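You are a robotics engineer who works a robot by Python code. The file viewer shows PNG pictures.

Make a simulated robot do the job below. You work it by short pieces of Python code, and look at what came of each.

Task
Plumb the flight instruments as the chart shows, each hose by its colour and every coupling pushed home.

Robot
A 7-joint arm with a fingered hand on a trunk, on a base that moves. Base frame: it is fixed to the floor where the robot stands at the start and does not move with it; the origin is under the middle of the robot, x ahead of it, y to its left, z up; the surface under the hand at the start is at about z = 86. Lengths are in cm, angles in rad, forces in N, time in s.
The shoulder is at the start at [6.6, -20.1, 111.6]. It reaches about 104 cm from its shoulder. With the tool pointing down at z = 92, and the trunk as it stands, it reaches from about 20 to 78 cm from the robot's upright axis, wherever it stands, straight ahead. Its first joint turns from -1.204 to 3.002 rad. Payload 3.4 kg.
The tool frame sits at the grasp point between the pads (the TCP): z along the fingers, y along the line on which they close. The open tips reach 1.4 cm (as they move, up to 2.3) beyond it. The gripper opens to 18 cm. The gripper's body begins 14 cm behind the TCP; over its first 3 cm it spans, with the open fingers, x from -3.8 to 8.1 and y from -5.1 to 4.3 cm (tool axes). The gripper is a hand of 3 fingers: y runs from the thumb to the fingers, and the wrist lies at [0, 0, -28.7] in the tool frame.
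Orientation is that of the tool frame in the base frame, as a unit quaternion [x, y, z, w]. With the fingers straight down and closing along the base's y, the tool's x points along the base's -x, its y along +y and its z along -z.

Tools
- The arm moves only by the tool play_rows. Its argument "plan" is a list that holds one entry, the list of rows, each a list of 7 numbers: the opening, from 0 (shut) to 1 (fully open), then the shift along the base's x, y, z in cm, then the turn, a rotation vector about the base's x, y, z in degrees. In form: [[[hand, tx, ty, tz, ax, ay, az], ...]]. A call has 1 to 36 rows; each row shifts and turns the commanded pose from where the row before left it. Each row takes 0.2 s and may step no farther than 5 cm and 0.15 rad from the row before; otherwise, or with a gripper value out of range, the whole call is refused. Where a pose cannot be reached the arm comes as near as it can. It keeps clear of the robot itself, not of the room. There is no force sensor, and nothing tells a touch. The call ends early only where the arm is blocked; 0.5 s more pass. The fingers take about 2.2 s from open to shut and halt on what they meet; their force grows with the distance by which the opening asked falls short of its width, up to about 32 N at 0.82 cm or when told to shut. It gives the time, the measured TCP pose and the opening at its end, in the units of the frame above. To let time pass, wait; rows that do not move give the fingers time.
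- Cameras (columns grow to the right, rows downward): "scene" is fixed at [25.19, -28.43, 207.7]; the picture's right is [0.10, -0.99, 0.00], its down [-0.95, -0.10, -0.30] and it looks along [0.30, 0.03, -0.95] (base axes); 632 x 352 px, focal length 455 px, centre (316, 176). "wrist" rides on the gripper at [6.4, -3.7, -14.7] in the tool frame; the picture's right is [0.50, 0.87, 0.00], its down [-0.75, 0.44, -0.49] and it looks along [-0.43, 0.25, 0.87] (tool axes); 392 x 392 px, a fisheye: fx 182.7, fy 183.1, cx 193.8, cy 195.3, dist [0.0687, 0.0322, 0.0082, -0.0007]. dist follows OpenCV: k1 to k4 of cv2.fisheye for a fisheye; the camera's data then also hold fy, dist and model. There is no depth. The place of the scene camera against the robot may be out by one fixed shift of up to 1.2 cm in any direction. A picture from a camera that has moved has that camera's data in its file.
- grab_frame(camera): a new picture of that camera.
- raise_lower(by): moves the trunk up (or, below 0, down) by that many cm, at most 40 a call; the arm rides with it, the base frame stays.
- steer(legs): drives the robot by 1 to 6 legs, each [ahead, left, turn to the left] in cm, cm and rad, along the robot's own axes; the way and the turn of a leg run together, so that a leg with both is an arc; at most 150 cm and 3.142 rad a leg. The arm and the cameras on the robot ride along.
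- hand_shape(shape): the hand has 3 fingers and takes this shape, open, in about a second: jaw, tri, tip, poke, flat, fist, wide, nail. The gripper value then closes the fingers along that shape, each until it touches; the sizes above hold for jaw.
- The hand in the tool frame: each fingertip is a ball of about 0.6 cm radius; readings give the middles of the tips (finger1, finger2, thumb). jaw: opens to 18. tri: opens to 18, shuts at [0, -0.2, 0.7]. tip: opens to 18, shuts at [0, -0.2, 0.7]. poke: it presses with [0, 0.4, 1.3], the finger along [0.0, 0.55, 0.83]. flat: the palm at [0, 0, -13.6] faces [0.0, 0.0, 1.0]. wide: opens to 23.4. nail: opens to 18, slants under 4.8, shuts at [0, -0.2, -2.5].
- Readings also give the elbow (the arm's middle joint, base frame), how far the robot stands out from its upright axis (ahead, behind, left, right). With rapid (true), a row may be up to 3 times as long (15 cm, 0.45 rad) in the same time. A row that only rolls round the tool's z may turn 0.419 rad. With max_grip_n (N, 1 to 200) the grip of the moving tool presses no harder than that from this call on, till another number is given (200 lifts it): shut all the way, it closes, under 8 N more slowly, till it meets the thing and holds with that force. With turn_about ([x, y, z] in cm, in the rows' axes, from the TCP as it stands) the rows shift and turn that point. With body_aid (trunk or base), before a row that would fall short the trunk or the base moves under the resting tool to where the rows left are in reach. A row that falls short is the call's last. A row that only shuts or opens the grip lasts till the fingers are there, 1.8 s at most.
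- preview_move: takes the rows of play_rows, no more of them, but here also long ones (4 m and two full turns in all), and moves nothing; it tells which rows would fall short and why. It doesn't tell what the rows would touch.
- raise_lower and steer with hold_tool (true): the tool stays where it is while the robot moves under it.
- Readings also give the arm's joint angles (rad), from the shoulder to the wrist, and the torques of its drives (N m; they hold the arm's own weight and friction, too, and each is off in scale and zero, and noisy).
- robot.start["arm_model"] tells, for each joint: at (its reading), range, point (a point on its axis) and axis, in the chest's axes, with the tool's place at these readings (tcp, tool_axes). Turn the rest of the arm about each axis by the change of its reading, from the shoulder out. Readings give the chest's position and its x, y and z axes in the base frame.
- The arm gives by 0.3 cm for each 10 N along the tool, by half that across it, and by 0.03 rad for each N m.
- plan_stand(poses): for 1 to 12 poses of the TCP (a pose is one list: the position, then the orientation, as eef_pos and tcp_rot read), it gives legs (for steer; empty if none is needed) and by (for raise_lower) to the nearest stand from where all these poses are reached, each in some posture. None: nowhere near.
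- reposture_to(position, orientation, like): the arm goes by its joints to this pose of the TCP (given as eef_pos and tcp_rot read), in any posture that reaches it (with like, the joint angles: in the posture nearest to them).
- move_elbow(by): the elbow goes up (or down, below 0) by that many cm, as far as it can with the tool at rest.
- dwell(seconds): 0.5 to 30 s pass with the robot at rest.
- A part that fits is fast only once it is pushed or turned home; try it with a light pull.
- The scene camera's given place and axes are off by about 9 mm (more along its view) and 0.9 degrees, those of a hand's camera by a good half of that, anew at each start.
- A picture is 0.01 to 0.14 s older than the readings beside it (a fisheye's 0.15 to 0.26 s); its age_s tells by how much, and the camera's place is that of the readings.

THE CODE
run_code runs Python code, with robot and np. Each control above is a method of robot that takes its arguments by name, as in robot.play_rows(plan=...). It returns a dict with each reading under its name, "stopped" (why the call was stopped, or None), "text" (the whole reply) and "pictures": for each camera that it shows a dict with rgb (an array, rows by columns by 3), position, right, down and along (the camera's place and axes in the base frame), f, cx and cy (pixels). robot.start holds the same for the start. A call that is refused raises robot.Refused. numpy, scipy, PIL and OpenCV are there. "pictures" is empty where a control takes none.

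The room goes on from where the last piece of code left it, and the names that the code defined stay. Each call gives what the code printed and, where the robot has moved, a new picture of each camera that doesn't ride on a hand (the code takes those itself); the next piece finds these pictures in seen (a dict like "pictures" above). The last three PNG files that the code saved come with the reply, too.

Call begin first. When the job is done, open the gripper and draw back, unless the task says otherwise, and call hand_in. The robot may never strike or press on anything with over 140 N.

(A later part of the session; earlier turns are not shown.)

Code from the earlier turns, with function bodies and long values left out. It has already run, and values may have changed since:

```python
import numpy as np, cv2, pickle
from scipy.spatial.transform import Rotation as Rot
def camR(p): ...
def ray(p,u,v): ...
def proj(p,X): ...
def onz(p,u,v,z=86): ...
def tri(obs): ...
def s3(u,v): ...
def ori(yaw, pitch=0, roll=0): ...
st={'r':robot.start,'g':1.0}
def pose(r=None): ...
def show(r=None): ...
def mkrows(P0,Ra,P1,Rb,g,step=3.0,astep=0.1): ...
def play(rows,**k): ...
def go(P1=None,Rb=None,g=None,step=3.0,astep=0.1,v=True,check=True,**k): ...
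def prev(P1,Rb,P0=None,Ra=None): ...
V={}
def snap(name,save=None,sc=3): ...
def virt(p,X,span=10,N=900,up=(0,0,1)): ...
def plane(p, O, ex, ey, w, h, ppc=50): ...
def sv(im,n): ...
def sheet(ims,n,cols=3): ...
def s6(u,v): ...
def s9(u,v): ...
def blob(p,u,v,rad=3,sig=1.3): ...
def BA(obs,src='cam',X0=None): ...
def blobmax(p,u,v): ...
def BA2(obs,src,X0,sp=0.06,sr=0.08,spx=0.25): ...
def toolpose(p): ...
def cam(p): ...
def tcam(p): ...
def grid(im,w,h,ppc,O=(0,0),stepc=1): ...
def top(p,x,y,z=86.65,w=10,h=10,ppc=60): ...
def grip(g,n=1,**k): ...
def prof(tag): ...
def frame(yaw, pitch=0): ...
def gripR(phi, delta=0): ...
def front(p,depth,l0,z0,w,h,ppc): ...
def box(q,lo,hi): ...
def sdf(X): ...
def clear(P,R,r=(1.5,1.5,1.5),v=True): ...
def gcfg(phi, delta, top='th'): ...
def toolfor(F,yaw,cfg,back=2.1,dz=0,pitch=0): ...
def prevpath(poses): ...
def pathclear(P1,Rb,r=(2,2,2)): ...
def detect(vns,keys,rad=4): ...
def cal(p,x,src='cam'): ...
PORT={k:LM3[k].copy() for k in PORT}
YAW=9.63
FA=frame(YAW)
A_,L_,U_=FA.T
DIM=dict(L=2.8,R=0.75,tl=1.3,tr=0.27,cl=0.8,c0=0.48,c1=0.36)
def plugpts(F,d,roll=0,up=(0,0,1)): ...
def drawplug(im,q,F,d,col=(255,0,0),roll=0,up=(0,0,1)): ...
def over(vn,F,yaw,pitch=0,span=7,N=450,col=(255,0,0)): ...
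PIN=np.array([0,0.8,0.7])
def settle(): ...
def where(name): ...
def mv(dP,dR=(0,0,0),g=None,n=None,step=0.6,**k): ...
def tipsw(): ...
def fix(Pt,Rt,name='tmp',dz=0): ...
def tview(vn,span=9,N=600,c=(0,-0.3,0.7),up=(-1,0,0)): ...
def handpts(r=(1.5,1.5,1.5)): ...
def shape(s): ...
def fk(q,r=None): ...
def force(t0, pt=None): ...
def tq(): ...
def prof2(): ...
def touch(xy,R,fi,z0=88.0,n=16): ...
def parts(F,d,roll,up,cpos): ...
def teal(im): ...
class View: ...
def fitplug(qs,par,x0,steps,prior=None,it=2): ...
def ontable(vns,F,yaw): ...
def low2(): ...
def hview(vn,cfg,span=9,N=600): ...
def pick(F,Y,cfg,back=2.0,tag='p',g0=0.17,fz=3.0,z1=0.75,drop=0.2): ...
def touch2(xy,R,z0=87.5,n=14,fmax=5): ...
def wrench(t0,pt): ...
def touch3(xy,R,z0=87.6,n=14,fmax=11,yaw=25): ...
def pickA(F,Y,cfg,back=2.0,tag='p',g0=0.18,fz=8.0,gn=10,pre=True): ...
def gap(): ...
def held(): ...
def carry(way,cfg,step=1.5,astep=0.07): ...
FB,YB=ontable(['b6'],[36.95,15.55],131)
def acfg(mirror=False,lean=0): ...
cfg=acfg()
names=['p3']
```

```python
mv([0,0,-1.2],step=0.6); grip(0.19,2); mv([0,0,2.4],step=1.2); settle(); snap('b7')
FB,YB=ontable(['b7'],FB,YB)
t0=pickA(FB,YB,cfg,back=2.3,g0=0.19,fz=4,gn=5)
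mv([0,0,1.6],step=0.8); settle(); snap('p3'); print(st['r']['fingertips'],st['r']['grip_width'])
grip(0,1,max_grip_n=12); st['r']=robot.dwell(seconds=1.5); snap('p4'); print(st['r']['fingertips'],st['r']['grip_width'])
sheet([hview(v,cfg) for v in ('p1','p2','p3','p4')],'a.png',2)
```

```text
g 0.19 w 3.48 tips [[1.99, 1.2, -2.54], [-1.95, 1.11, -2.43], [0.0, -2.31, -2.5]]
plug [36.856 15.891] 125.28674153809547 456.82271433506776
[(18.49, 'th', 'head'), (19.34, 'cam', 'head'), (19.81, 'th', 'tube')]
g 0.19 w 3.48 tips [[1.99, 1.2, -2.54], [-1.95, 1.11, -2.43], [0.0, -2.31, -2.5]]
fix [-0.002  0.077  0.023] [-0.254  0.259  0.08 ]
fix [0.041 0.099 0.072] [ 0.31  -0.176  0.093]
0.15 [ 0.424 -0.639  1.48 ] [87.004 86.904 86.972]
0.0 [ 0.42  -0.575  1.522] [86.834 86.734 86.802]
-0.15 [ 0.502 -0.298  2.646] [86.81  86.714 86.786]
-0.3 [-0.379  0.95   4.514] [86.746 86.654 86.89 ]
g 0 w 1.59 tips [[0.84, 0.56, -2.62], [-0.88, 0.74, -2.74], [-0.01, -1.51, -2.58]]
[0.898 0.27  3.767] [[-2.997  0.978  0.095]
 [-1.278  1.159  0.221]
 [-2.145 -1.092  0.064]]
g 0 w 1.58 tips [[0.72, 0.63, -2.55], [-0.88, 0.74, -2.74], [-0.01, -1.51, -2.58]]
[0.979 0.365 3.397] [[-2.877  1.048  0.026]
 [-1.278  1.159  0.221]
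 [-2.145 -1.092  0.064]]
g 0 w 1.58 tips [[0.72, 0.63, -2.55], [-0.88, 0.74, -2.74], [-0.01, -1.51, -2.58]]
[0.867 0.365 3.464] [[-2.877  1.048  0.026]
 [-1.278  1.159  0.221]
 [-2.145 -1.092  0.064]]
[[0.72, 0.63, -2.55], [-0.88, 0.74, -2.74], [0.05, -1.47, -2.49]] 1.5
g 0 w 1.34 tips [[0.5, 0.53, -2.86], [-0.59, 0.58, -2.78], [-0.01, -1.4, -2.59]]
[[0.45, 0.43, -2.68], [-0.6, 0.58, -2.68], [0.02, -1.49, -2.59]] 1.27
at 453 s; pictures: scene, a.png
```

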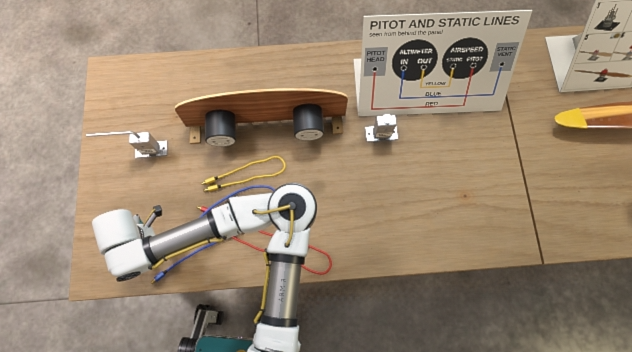

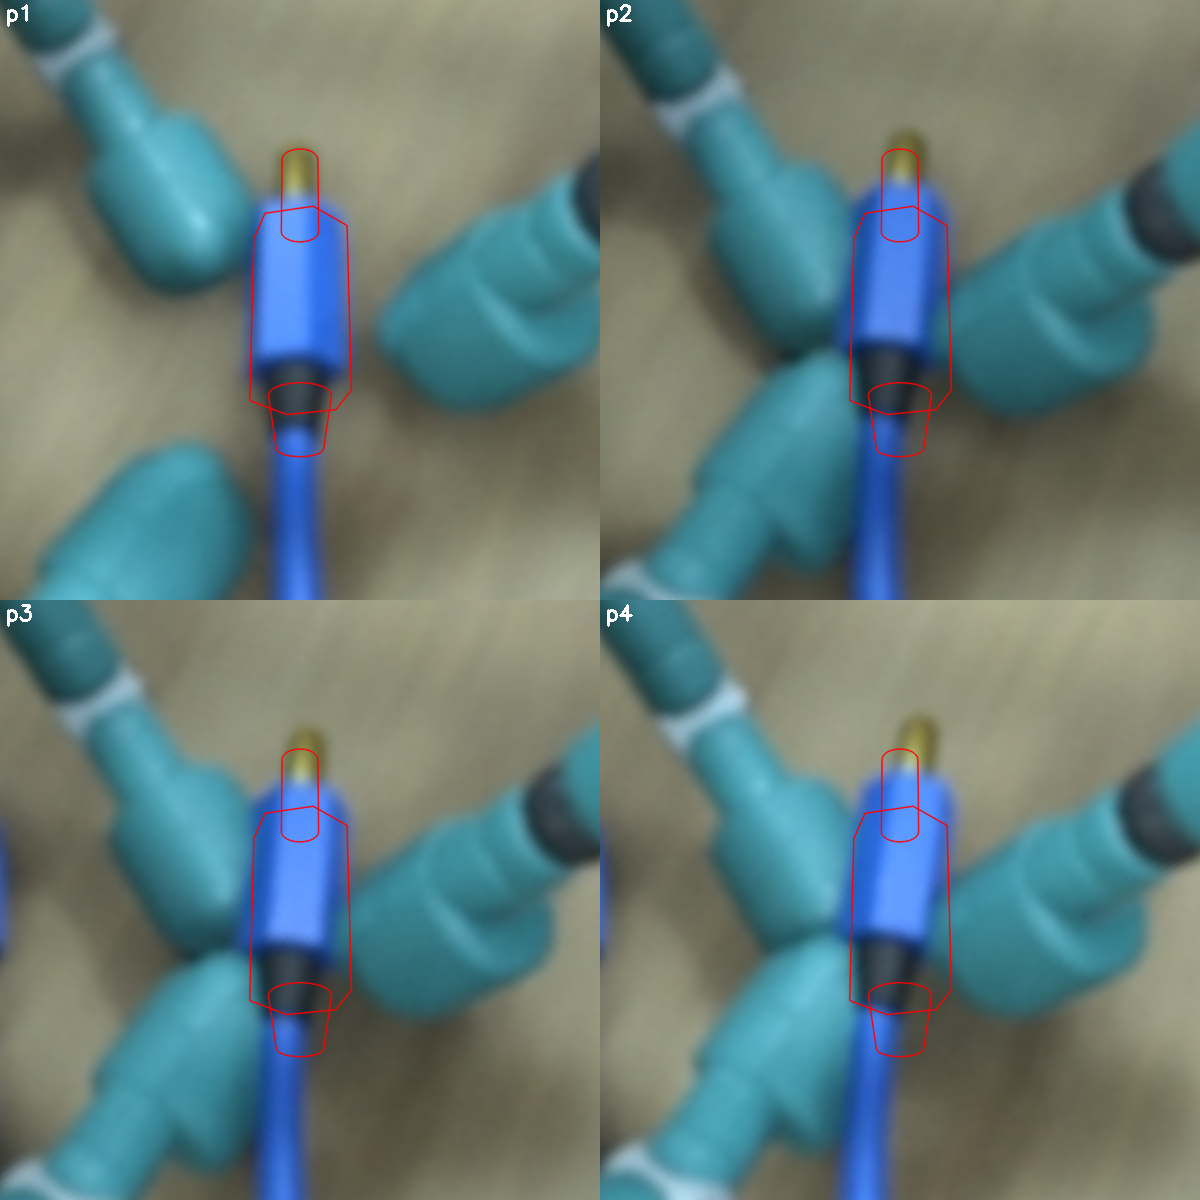

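```python
def inhand(vn,cfg,x0=None,v=True):
    # x: front face centre (ahead, left, up from the pinch, plug frame of cfg), yaw/10, pitch/10, roll/10
    G,pin=cfg; p=V[vn]; t=np.array(p['tips']); tp=(t-pin)@G
    side=tp[:,1]>np.median(tp[:,1])-0.6 if np.mean(tp[:,1])>np.mean([tp[:,1].min(),tp[:,1].max()]) else tp[:,1]<np.median(tp[:,1])+0.6
    m=(tp[side].mean(0)+tp[~side].mean(0))/2
    def par(x): return pin+G@x[:3],G@frame(x[3]*10,x[4]*10)[:,0],x[5]*10,G@[0,0,1.]
    def prior(x):
        d=frame(x[3]*10,x[4]*10)[:,0]; c=x[:3]+d*((m-x[:3])@d)-m
        return 2*((c[1]/0.1)**2+((c[2]-0.25)/0.15)**2)
    best=None
    for xs in ([x0] if x0 is not None else [[2.4,-0.2,0.3,-0.5,pp,0] for pp in (-1,0,1)]):
        x,c=fitplug([tcam(p)],par,xs,[.15,.1,.2,.3,.5,.8],prior,it=3)
        if v: print(vn,'F',x[:3],'yaw,pitch,roll',x[3:]*10,'cost',round(c,1),'mid',m)
        if best is None or c<best[1]: best=(x,c)
    x=best[0]; F,d,roll,up=par(x); q=tview(vn,7,600,F-d*1.1,d); drawplug(q['rgb'],q,F,d,roll=roll,up=up)
    return x,F,d,q['rgb']
ims=[]
x,F,d,im=inhand('p4',cfg); ims.append(im)
for i in range(2):
    mv([0.7,-0.7,4],step=0.8); settle(); snap('p%d'%(5+i)); print(st['r']['fingertips'],st['r']['grip_width'])
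    if not held(): break
    x,F,d,im=inhand('p%d'%(5+i),cfg,x); ims.append(im)
sheet(ims,'a.png',3)
```

```text
p4 F [ 2.313 -0.287  0.454] yaw,pitch,roll [-7.074 -2.495 28.222] cost 506.1 mid [ 0.027 -0.042  0.135]
p4 F [ 2.294 -0.299  0.492] yaw,pitch,roll [-7.087 -2.661 28.963] cost 508.2 mid [ 0.027 -0.042  0.135]
p4 F [ 2.438 -0.245  0.307] yaw,pitch,roll [-7.188 -1.704 28.152] cost 494.6 mid [ 0.027 -0.042  0.135]
[[0.45, 0.43, -2.68], [-0.6, 0.58, -2.68], [0.01, -1.43, -2.52]] 1.27
p5 F [ 2.466 -0.243  0.323] yaw,pitch,roll [-7.534 -0.016 28.826] cost 549.1 mid [ 0.032 -0.012  0.1  ]
[[0.45, 0.43, -2.68], [-0.6, 0.58, -2.68], [0.01, -1.43, -2.52]] 1.27
p6 F [ 2.486 -0.238  0.311] yaw,pitch,roll [-7.617  0.7   29.182] cost 573.2 mid [ 0.032 -0.012  0.1  ]
at 457 s; pictures: scene, a.png
```

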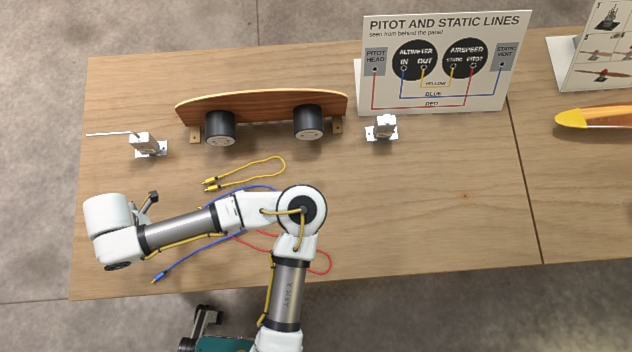

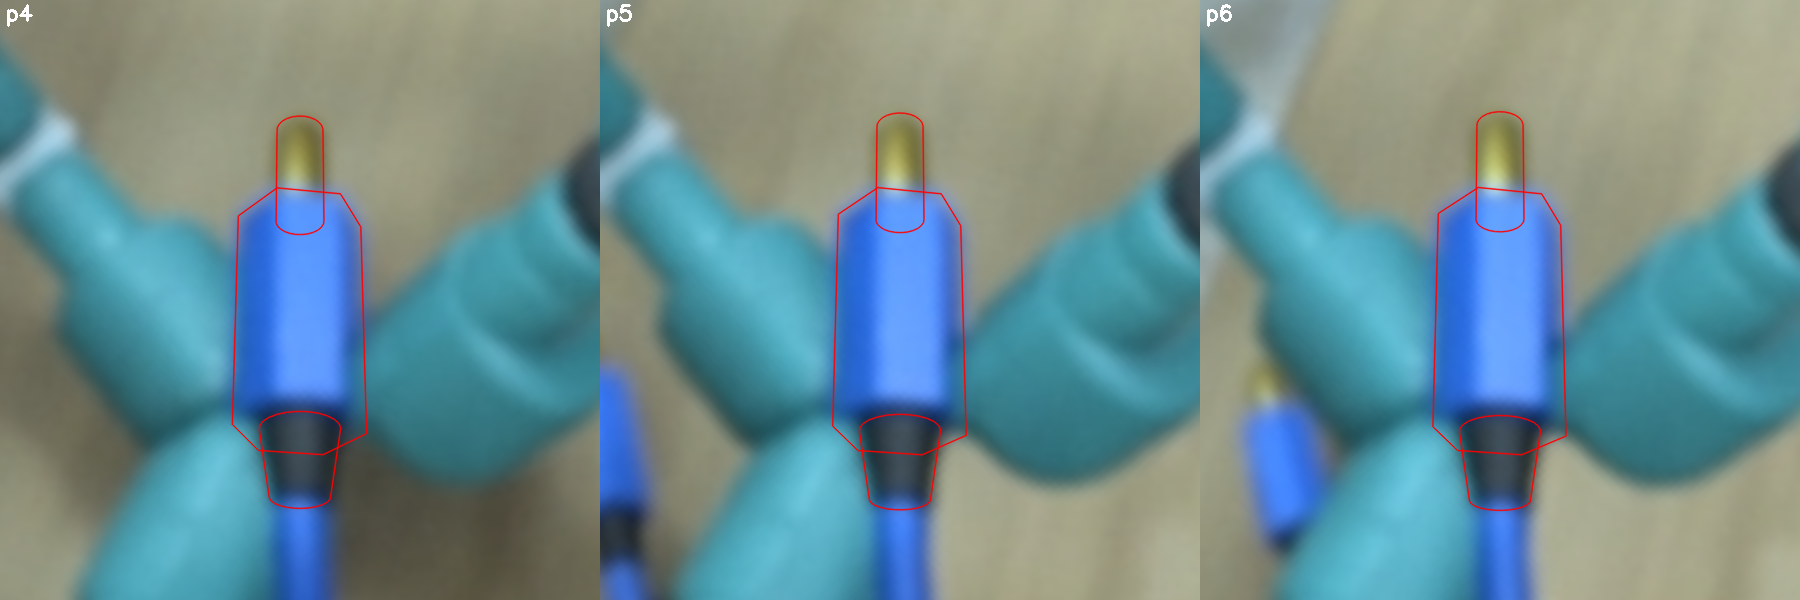

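```python
H={}
def sethand(x,cfg):
    G,pin=cfg; H['x']=x.copy(); H['cfg']=cfg; H['F']=pin+G@x[:3]; H['G']=G@frame(x[3]*10,x[4]*10)
def tp(Fw,yaw=None,roll=0,pitch=0):
    Rw=frame(YAW if yaw is None else yaw,pitch)@Rot.from_euler('x',-roll,degrees=True).as_matrix(); R=Rw@H['G'].T
    return np.asarray(Fw,float)-R@H['F'],R
def rnow():
    t=np.array(st['r']['fingertips']); return tuple(np.hypot(t[:,0],t[:,1]))
sethand(x,cfg)
for roll in (20,35,45,55):
    for dep in (-0.5,0):
        P1,R1=tp(PORT['VENT']+A_*dep,roll=roll); print(roll,dep,clear(P1,R1,rnow(),False)[:3])
way=[tp([43,7,98],112),tp([47,0,98],95),tp([52,-18,98],62),tp([60,-38,97],25,20),tp(PORT['VENT']-A_*7,None,45)]
prevpath(way+[tp(PORT['VENT'],None,45)])
names=carry(way,cfg)
sheet([hview(v,cfg) for v in names],'a.png',3)
```

```text
20 -0.5 [(-0.09, 'f2', 'vent'), (0.34, 'f2tip', 'vent'), (1.84, 'th', 'vent')]
20 0 [(-0.16, 'f2', 'vent'), (-0.16, 'f2tip', 'vent'), (1.37, 'th', 'vent')]
35 -0.5 [(0.02, 'f2', 'vent'), (0.34, 'f2tip', 'vent'), (1.72, 'th', 'vent')]
35 0 [(-0.16, 'f2tip', 'vent'), (-0.04, 'f2', 'vent'), (1.22, 'th', 'vent')]
45 -0.5 [(-0.02, 'f2', 'vent'), (0.34, 'f2tip', 'vent'), (1.73, 'th', 'vent')]
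45 0 [(-0.16, 'f2tip', 'vent'), (-0.08, 'f2', 'vent'), (1.23, 'th', 'vent')]
55 -0.5 [(-0.13, 'f2', 'vent'), (0.34, 'f2tip', 'vent'), (1.36, 'wrist', 'panel')]
55 0 [(-0.2, 'f2', 'vent'), (-0.16, 'f2tip', 'vent'), (0.87, 'wrist', 'panel')]
7 every row is in reach
fingertips at the last pose, as now bent (base frame): [[71.7, -43.9, 92.5], [72.7, -43.5, 92.4], [72.7, -45.1, 93.8]]
t 459.2 pos [43.56  4.42 95.37] yaw,roll,pitch [119.74   0.31  -0.84] w 1.27 stop None q [1.943, 0.379, -1.401, 2.175, 1.878, -1.677, -1.833]
[[0.45, 0.43, -2.68], [-0.6, 0.58, -2.68], [0.01, -1.43, -2.52]]
t 461.0 pos [47.03 -2.54 95.15] yaw,roll,pitch [102.75  -0.45  -0.38] w 1.27 stop None q [1.96, 0.564, -1.428, 2.201, 1.876, -1.679, -1.698]
[[0.45, 0.43, -2.68], [-0.6, 0.58, -2.68], [0.01, -1.43, -2.52]]
t 463.9 pos [ 50.39 -20.12  95.17] yaw,roll,pitch [69.47  0.4  -0.98] w 1.26 stop None q [1.983, 0.958, -1.468, 2.199, 1.874, -1.751, -1.513]
[[0.45, 0.43, -2.68], [-0.5, 0.53, -2.86], [-0.01, -1.38, -2.51]]
t 467.3 pos [ 57.86 -39.77  94.43] yaw,roll,pitch [ 33.21 -19.64  -3.12] w 1.23 stop None q [1.958, 1.127, -1.592, 2.08, 1.433, -1.859, -1.241]
[[0.35, 0.54, -2.73], [-0.5, 0.53, -2.86], [0.01, -1.5, -2.5]]
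t 469.4 pos [ 65.78 -47.19  90.8 ] yaw,roll,pitch [ 20.21 -44.27  -8.67] w 1.24 stop None q [1.838, 0.901, -1.805, 1.787, 1.005, -1.937, -1.051]
[[0.35, 0.54, -2.73], [-0.5, 0.53, -2.86], [0.0, -1.38, -2.59]]
at 469 s; pictures: scene, a.png
```

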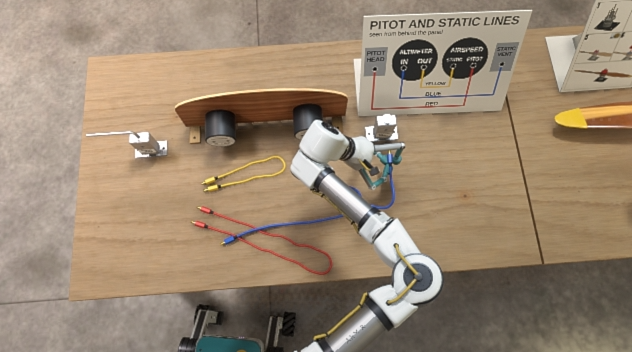

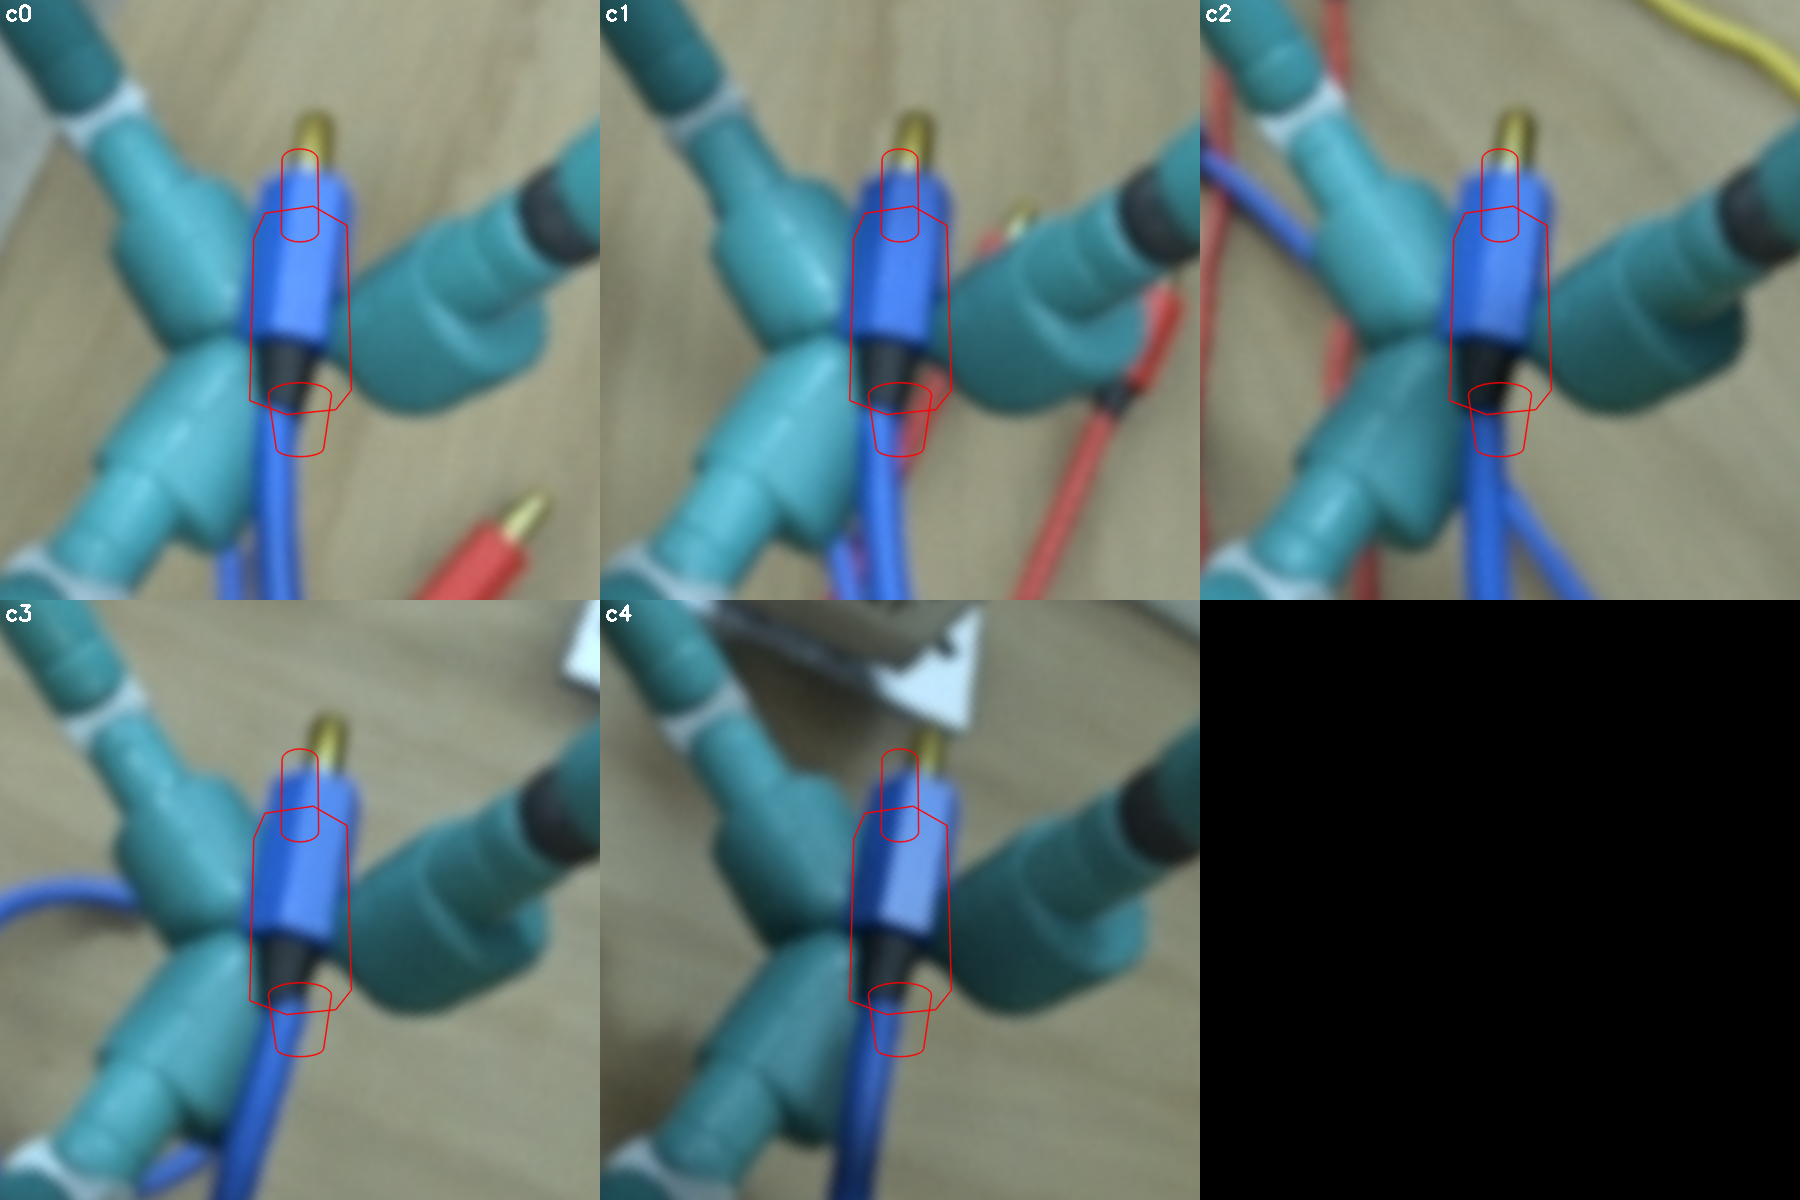

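```python
settle(); snap('d0'); x,F,d,im0=inhand('d0',cfg,H['x']); sethand(x,cfg)
ROLL=38; K='VENT'
P1,R1=tp(PORT[K]-A_*3.5,None,ROLL); go(P1,R1,step=1,astep=0.04)
def look(vn,K,fit=True,span=6):
    settle(); p=snap(vn); q=cam(p)
    if fit:
        x,F,d,im=inhand(vn,H['cfg'],H['x']); sethand(x,H['cfg'])
    Fw=q['P']+q['R']@H['F']; dw=q['R']@H['G'][:,0]; T=Fw+dw*DIM['tl']
    dd=FA.T@dw; rel=FA.T@(T-PORT[K])
    u,v=proj(q,PORT[K]); b=blob(p,u,v,2,1.6); hole=None
    if b and b[2]>0.05:
        r=ray(q,b[0],b[1]); X=q['position']+r*((PORT[K]-q['position'])@A_)/(r@A_); hole=FA.T@(X-PORT[K])
    print('tip rel',rel,'yaw,pitch',np.degrees([np.arctan2(dd[1],dd[0]),np.arcsin(dd[2])]),'hole seen at',hole,'w',st['r']['grip_width'])
    vq=virt(q,PORT[K]-A_*1.2,span,700,up=A_); im=vq['rgb']; drawplug(im,vq,Fw,dw,roll=H['x'][5]*10,up=q['R']@H['cfg'][0][:,2])
    a=np.linspace(0,2*np.pi,30); cv2.polylines(im,[np.int32(16*proj(vq,PORT[K]+0.33*(np.cos(a)[:,None]*L_+np.sin(a)[:,None]*U_)))],True,(0,255,0),1,cv2.LINE_AA,4)
    cv2.putText(im,vn,(5,20),0,.7,(255,255,255),2)
    return rel,dw,hole,im
rel,dw,hole,im1=look('d1',K)
P1,R1=tp(PORT[K]-A_*2.0,None,ROLL); P,R=toolpose(V['d1']); mv(P1-P,Rot.from_matrix(R1@R.T).as_rotvec(degrees=True))
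rel,dw,hole,im2=look('d2',K)
sheet([im1,im2],'a.png',2)
```

```text
d0 F [ 2.51  -0.302  0.108] yaw,pitch,roll [-7.341 -6.235 34.247] cost 611.2 mid [0.038 0.028 0.192]
t 471.7 pos [ 69.43 -46.26  90.71] yaw,roll,pitch [ 19.1  -38.59   0.52] w 1.24 stop None q [1.868, 0.932, -1.78, 1.766, 1.021, -1.766, -1.11]
d1 F [ 2.549 -0.295  0.008] yaw,pitch,roll [-7.752 -7.07  33.93 ] cost 541.0 mid [0.038 0.028 0.192]
tip rel [-2.166 -0.124  0.093] yaw,pitch [-0.634 -0.34 ] hole seen at [0.    0.084 0.03 ] w 1.24
d2 F [ 1.747 -0.203 -0.11 ] yaw,pitch,roll [  0.64  -14.066  53.88 ] cost 592.5 mid [0.003 0.198 0.325]
tip rel [-1.315 -0.052 -0.493] yaw,pitch [  2.225 -10.45 ] hole seen at [ 0.     0.341 -0.188] w 0.91
at 474 s; pictures: scene, a.png
```

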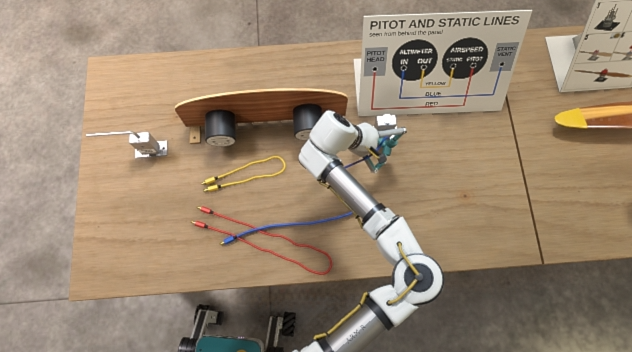

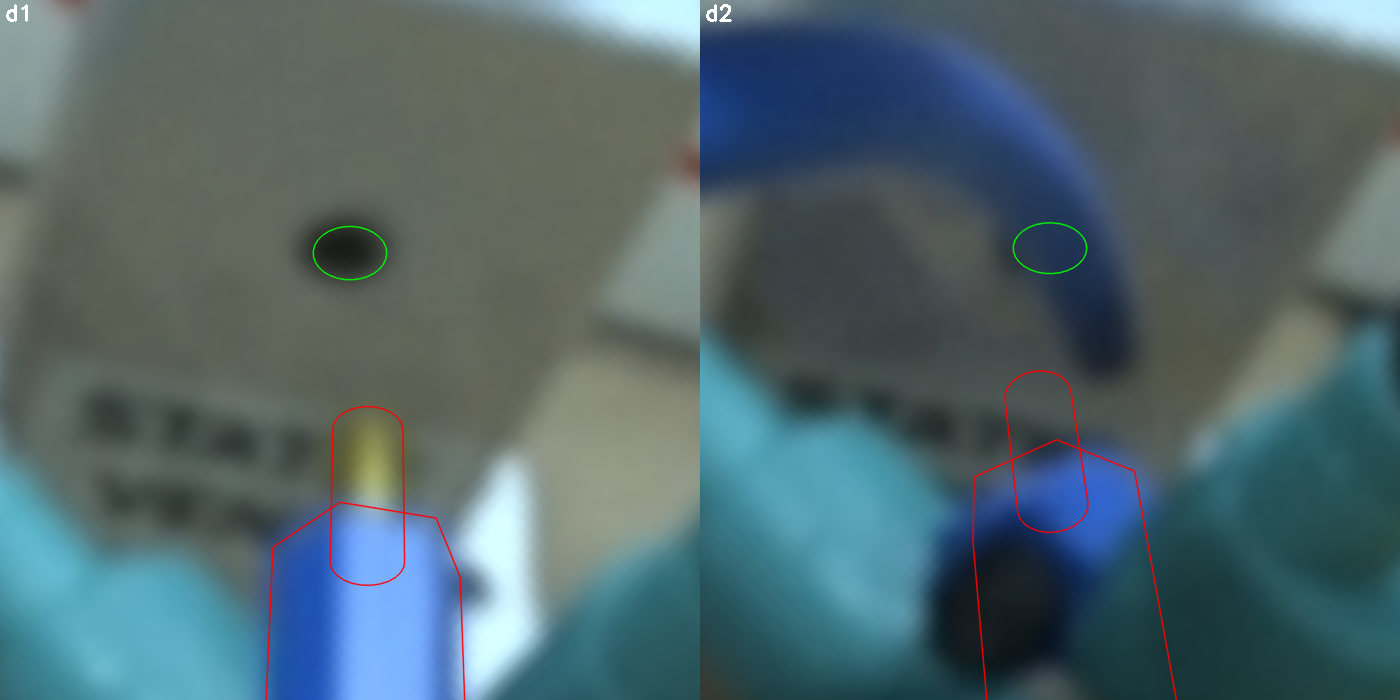

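```python
mv(-A_*5+U_*2,step=1); settle(); snap('e0'); print(st['r']['fingertips'],st['r']['grip_width'])
sv(cv2.resize(V['e0']['rgb'],(1176,1176),interpolation=cv2.INTER_CUBIC),'a.png')
sheet([tview(v,8,700,(0,0,-2.5))['rgb'] for v in ('d2','e0')],'b.png',2)
```

```text
[[0.39, 0.2, -2.26], [-0.46, 0.24, -2.32], [0.02, -0.45, -2.41]] 0.02
at 478 s; pictures: scene, a.png, b.png
```

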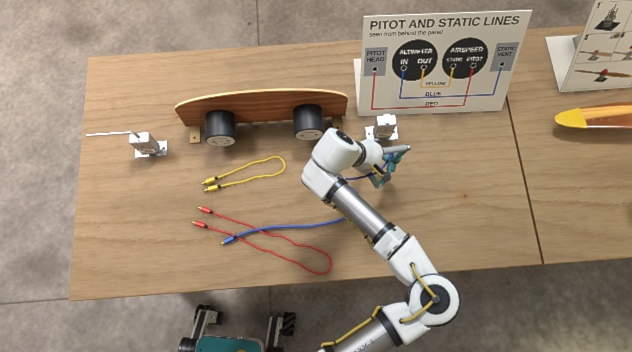

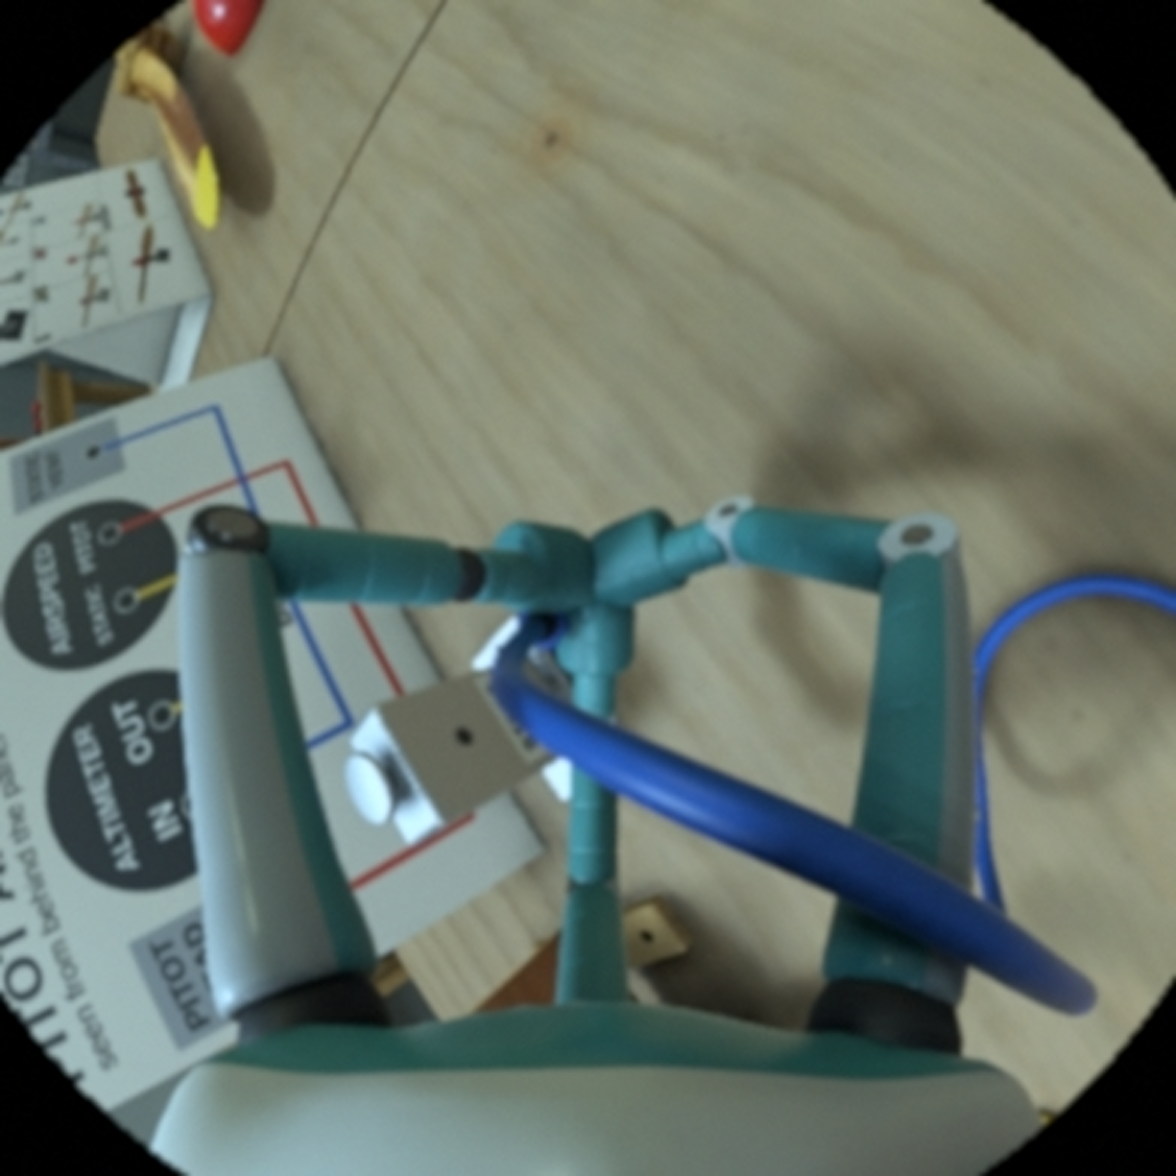

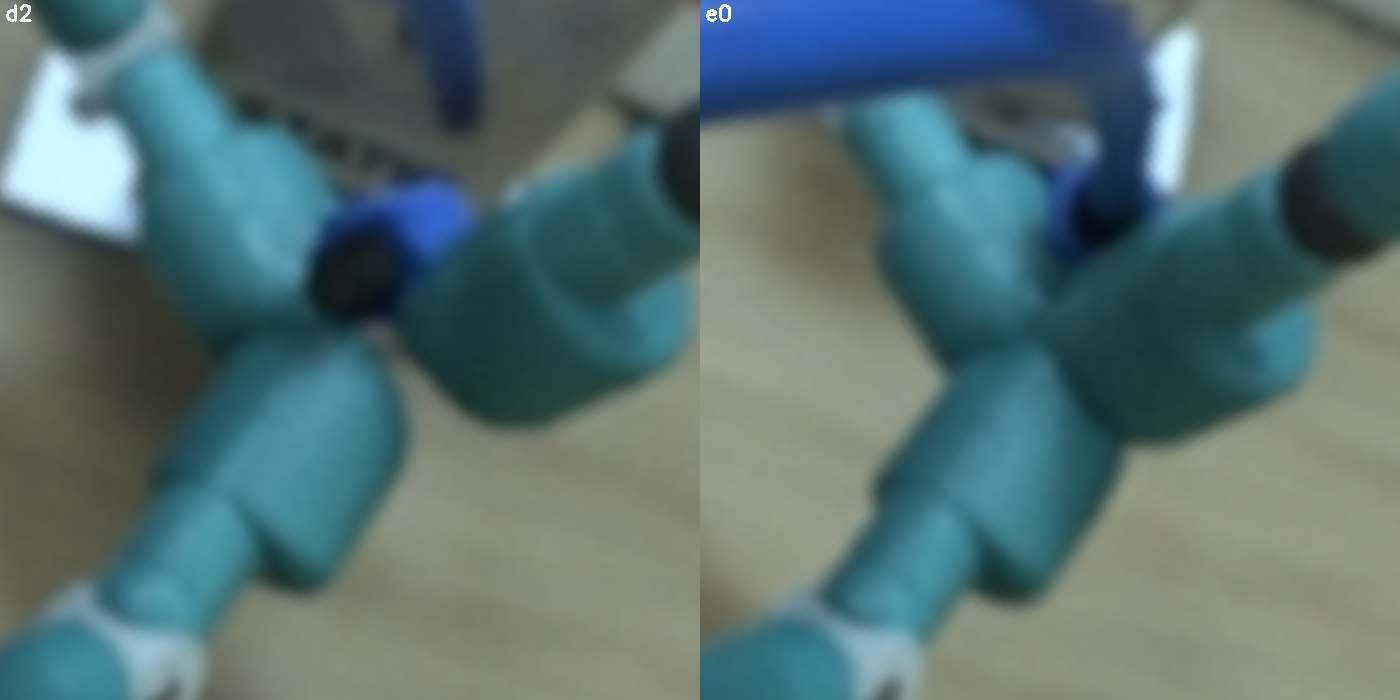

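```python
go([58,-42,92],ori(15,0,-20),step=1.5,astep=0.06)
go([56,-42,88.5],ori(10,0,0),step=1.5,astep=0.06); snap('e1')
grip(0.26,1); snap('e2')
go([56,-42,91],ori(10,0,0),step=1.5)
grip(0.6,1); settle(); snap('e3')
sheet([cv2.resize(V[k]['rgb'],(600,600),interpolation=cv2.INTER_CUBIC) for k in ('e1','e2','e3')],'a.png')
print(st['r']['fingertips'])
```

```text
t 481.5 pos [ 58.03 -41.85  91.89] yaw,roll,pitch [ 14.81 -20.     0.07] w 0.02 stop None q [1.908, 1.129, -1.628, 2.03, 1.395, -1.838, -0.976]
t 483.1 pos [ 56.03 -41.89  88.68] yaw,roll,pitch [ 9.98  0.01 -0.11] w 0.02 stop None q [1.845, 1.243, -1.55, 1.909, 1.646, -1.688, -1.073]
g 0.26 w 4.72 tips [[2.66, 1.57, -2.6], [-2.59, 1.43, -2.46], [0.0, -3.02, -2.49]]
t 485.5 pos [ 55.9  -42.09  90.88] yaw,roll,pitch [9.87 0.11 0.01] w 4.69 stop None q [1.923, 1.239, -1.574, 1.901, 1.684, -1.721, -1.075]
g 0.6 w 10.83 tips [[5.14, 2.97, 0.76], [-5.2, 3.0, 0.85], [-0.02, -6.12, 0.8]]
[[5.14, 2.97, 0.76], [-5.2, 3.0, 0.85], [-0.02, -6.12, 0.8]]
at 487 s; pictures: scene, a.png
```

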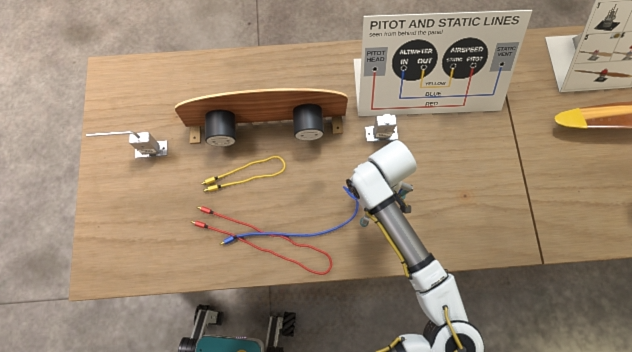

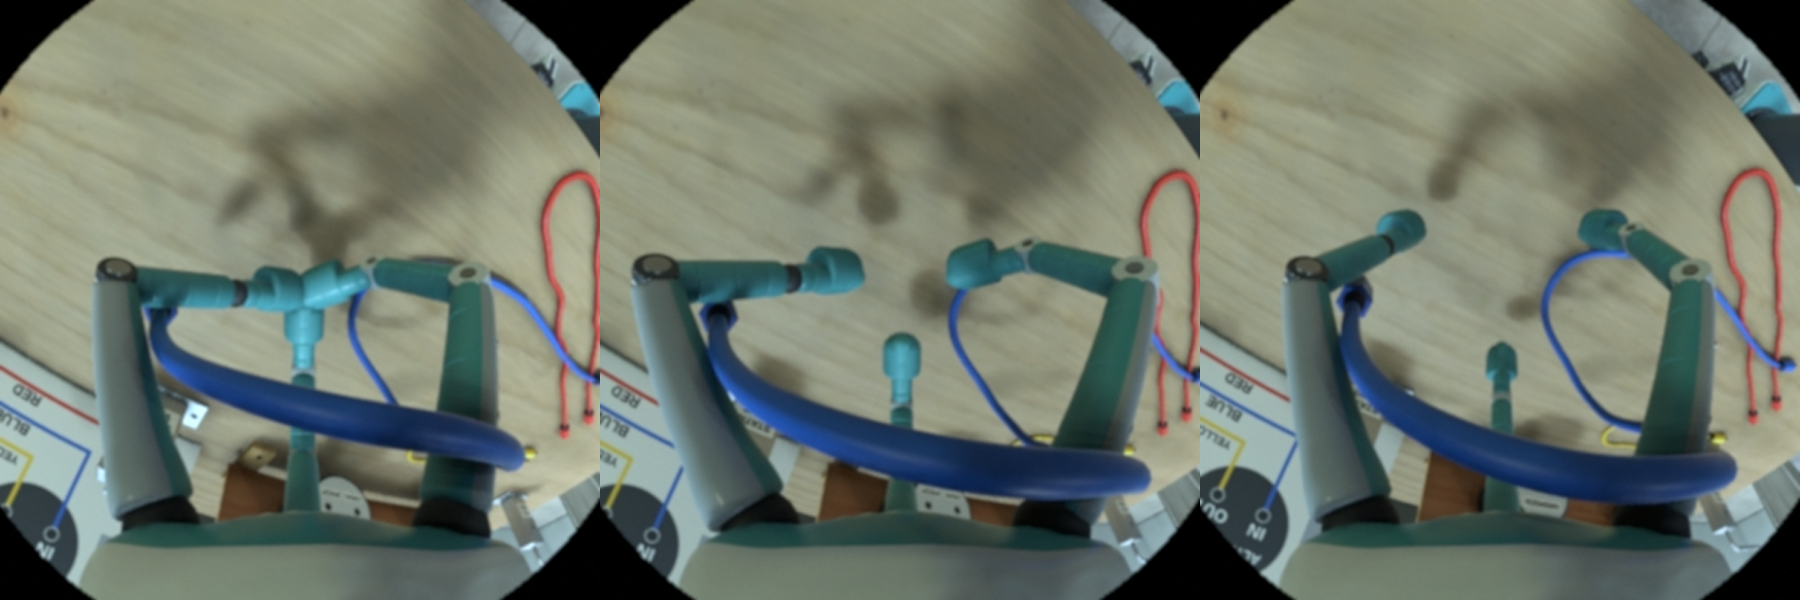

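```python
Rt=Rot.from_rotvec(np.radians(40)*np.array([-0.34,-0.94,0])).as_matrix()@ori(10,0)
print(Rt@[0,0,1],pathclear(np.array([56,-42,93.]),Rt,(6,6,6)))
go([56,-42,93],Rt,step=1.5,astep=0.05); st['r']=robot.dwell(seconds=1.5); snap('e4')
sheet([cv2.resize(V[k]['rgb'],(900,900),interpolation=cv2.INTER_CUBIC) for k in ('e4',)],'a.png',1)
```

```text
[ 0.604 -0.219 -0.766] ((4.43, 'f1tip', 'table'), np.float64(1.0))
t 490.6 pos [ 55.87 -41.79  93.04] yaw,roll,pitch [  3.88 -18.9   35.64] w 10.84 stop None q [1.78, 1.55, -1.627, 2.485, 0.888, -1.393, -0.747]
at 492 s; pictures: scene, a.png
```

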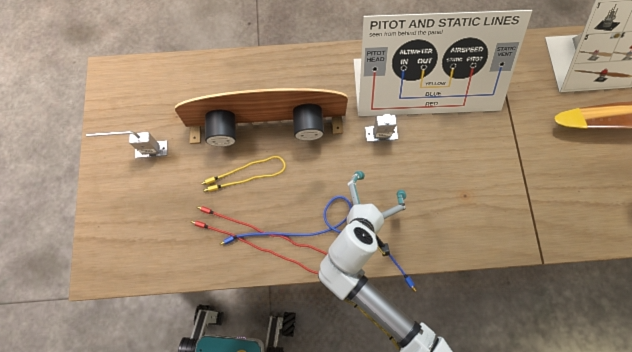

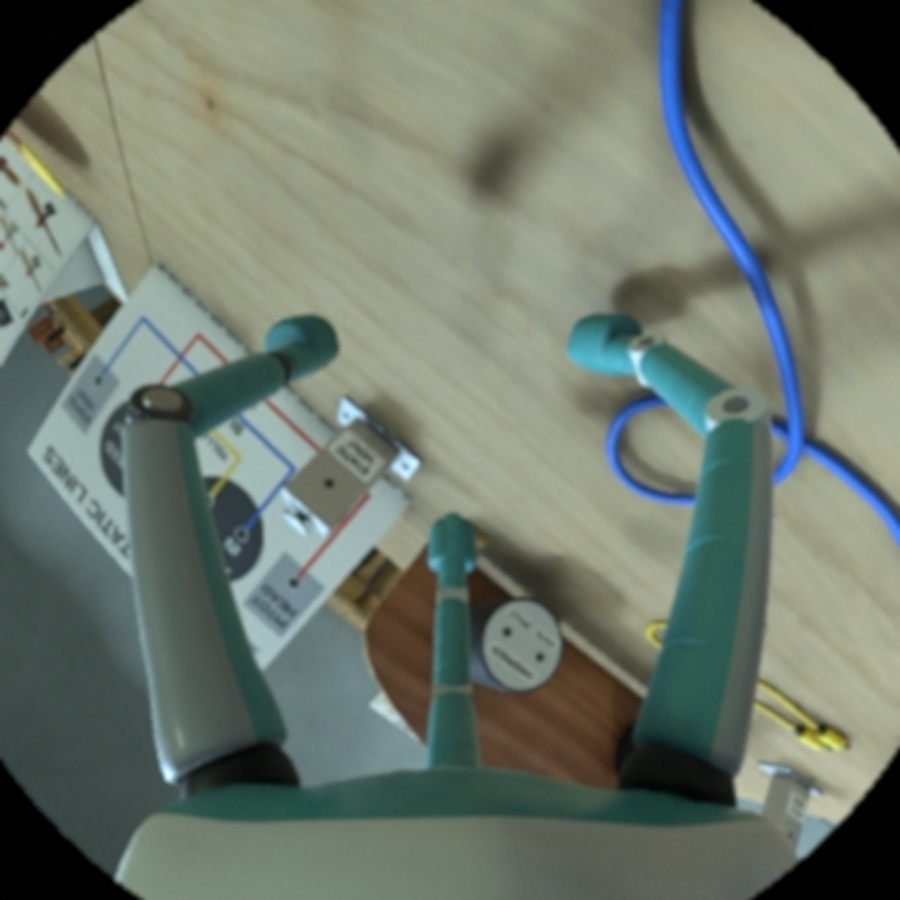

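```python
Sx=seen['scene']
for n,a in (('b1',(412,284)),('b2',(228,242)),('loop',(337,212))): print(n,onz(Sx,*a,86.7))
go([56,-42,103],step=3,v=False)
go([44,-44,108],ori(0,0),g=1.0); settle(); snap('e5','a.png')
sheet([top(V['e5'],45,-42,86.7,36,36,25)],'b.png',1)
```

```text
b1 [ 36.186 -52.306  86.7  ]
b2 [42.072 -3.116 86.7  ]
loop [ 53.195 -31.267  86.7  ]
t 495.7 pos [ 44.08 -44.07 108.23] yaw,roll,pitch [0.34 0.11 0.46] w 18.01 stop None q [2.672, 1.356, -1.901, 2.012, 2.018, -2.018, -0.855]
at 496 s; pictures: scene, a.png, b.png
```

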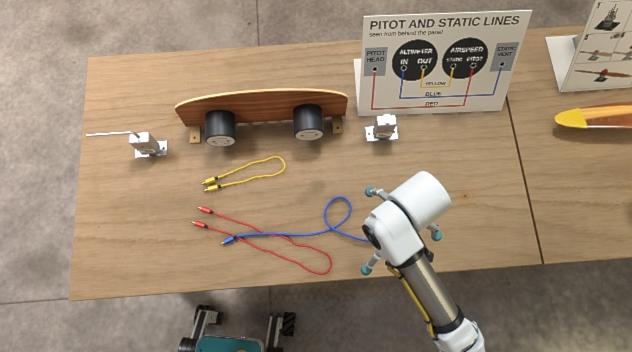

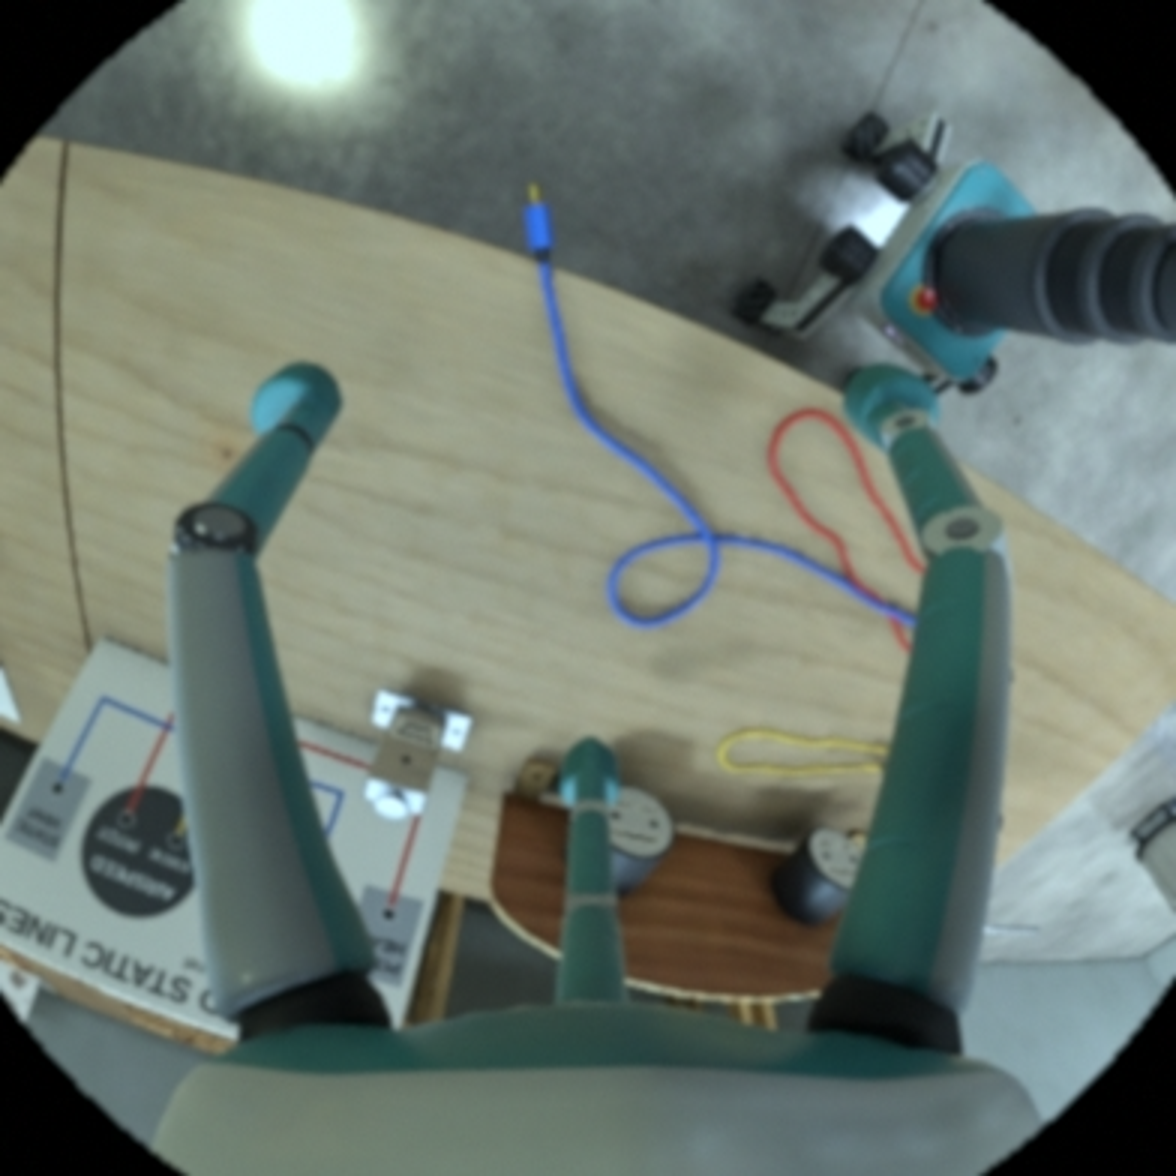

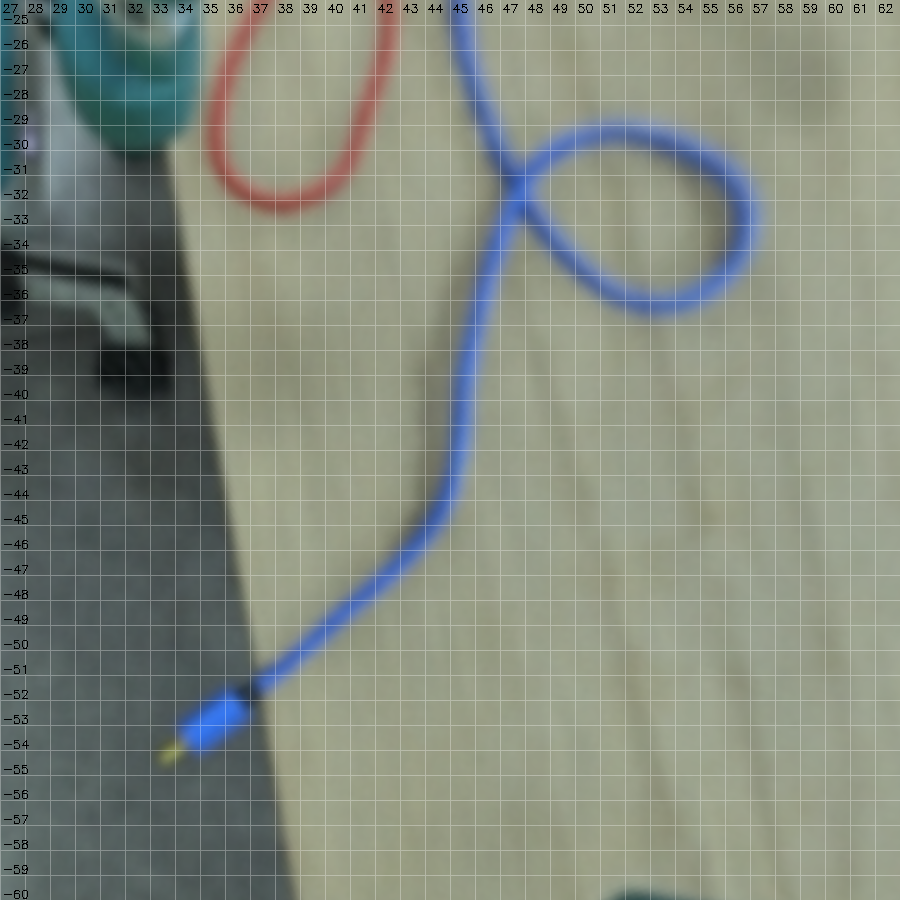

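```python
for vn in ('a0_9','a1_14','a2_20','a3_5'):
    inhand(vn,cfg,np.array([1.8,-0.2,0.2,-0.6,0,1.0]))
prevpath([(np.array([38,-50,99.]),ori(-60,0)),(np.array([37,-52,96.]),ori(-143,0))])
go([38,-50,99],ori(-50,0),g=0.6); settle(); snap('o1')
go([37,-52,96],ori(-143,0)); settle(); snap('o2')
sheet([top(V[k],35.5,-53,86.0,10,10,60) for k in ('e5','o1','o2')],'a.png',3)
```

```text
a0_9 F [ 1.904 -0.2    0.261] yaw,pitch,roll [-7.058  0.135 22.216] cost 525.7 mid [-0.035  0.015  0.01 ]
a1_14 F [ 1.99  -0.267  0.305] yaw,pitch,roll [-9.006  1.029 22.893] cost 450.2 mid [ 0.013 -0.002  0.185]
a2_20 F [ 1.916 -0.348  0.45 ] yaw,pitch,roll [-8.651 -1.206 26.002] cost 496.3 mid [-0.045  0.045  0.16 ]
a3_5 F [ 2.041 -0.266  0.2  ] yaw,pitch,roll [-9.426  1.331 24.172] cost 486.9 mid [0.005 0.035 0.02 ]
5 would fall short: row 1, 2, 3, 4 (row 1: joint 1, 6 at its end (1 is at the shoulder); short by 0.8 cm and 0.052 rad; another posture of the arm reaches the last pose; with body_aid the robot looks for a place from which the rows are in reach)
fingertips at the last pose, as now bent (base frame): [[46.6, -50.8, 95.1], [33.2, -60.8, 95.1], [31.2, -44.2, 95.2]]
t 497.7 pos [ 41.58 -46.6  103.99] yaw,roll,pitch [-22.26   0.    -0.  ] w 10.28 stop None q [2.866, 1.482, -2.143, 2.103, 1.95, -2.012, -0.508]
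t 499.6 pos [ 41.11 -47.27 102.76] yaw,roll,pitch [-38.64   0.    -0.  ] w 10.76 stop None q [2.841, 1.522, -2.126, 2.122, 1.922, -2.019, -0.232]
at 500 s; pictures: scene, a.png
```

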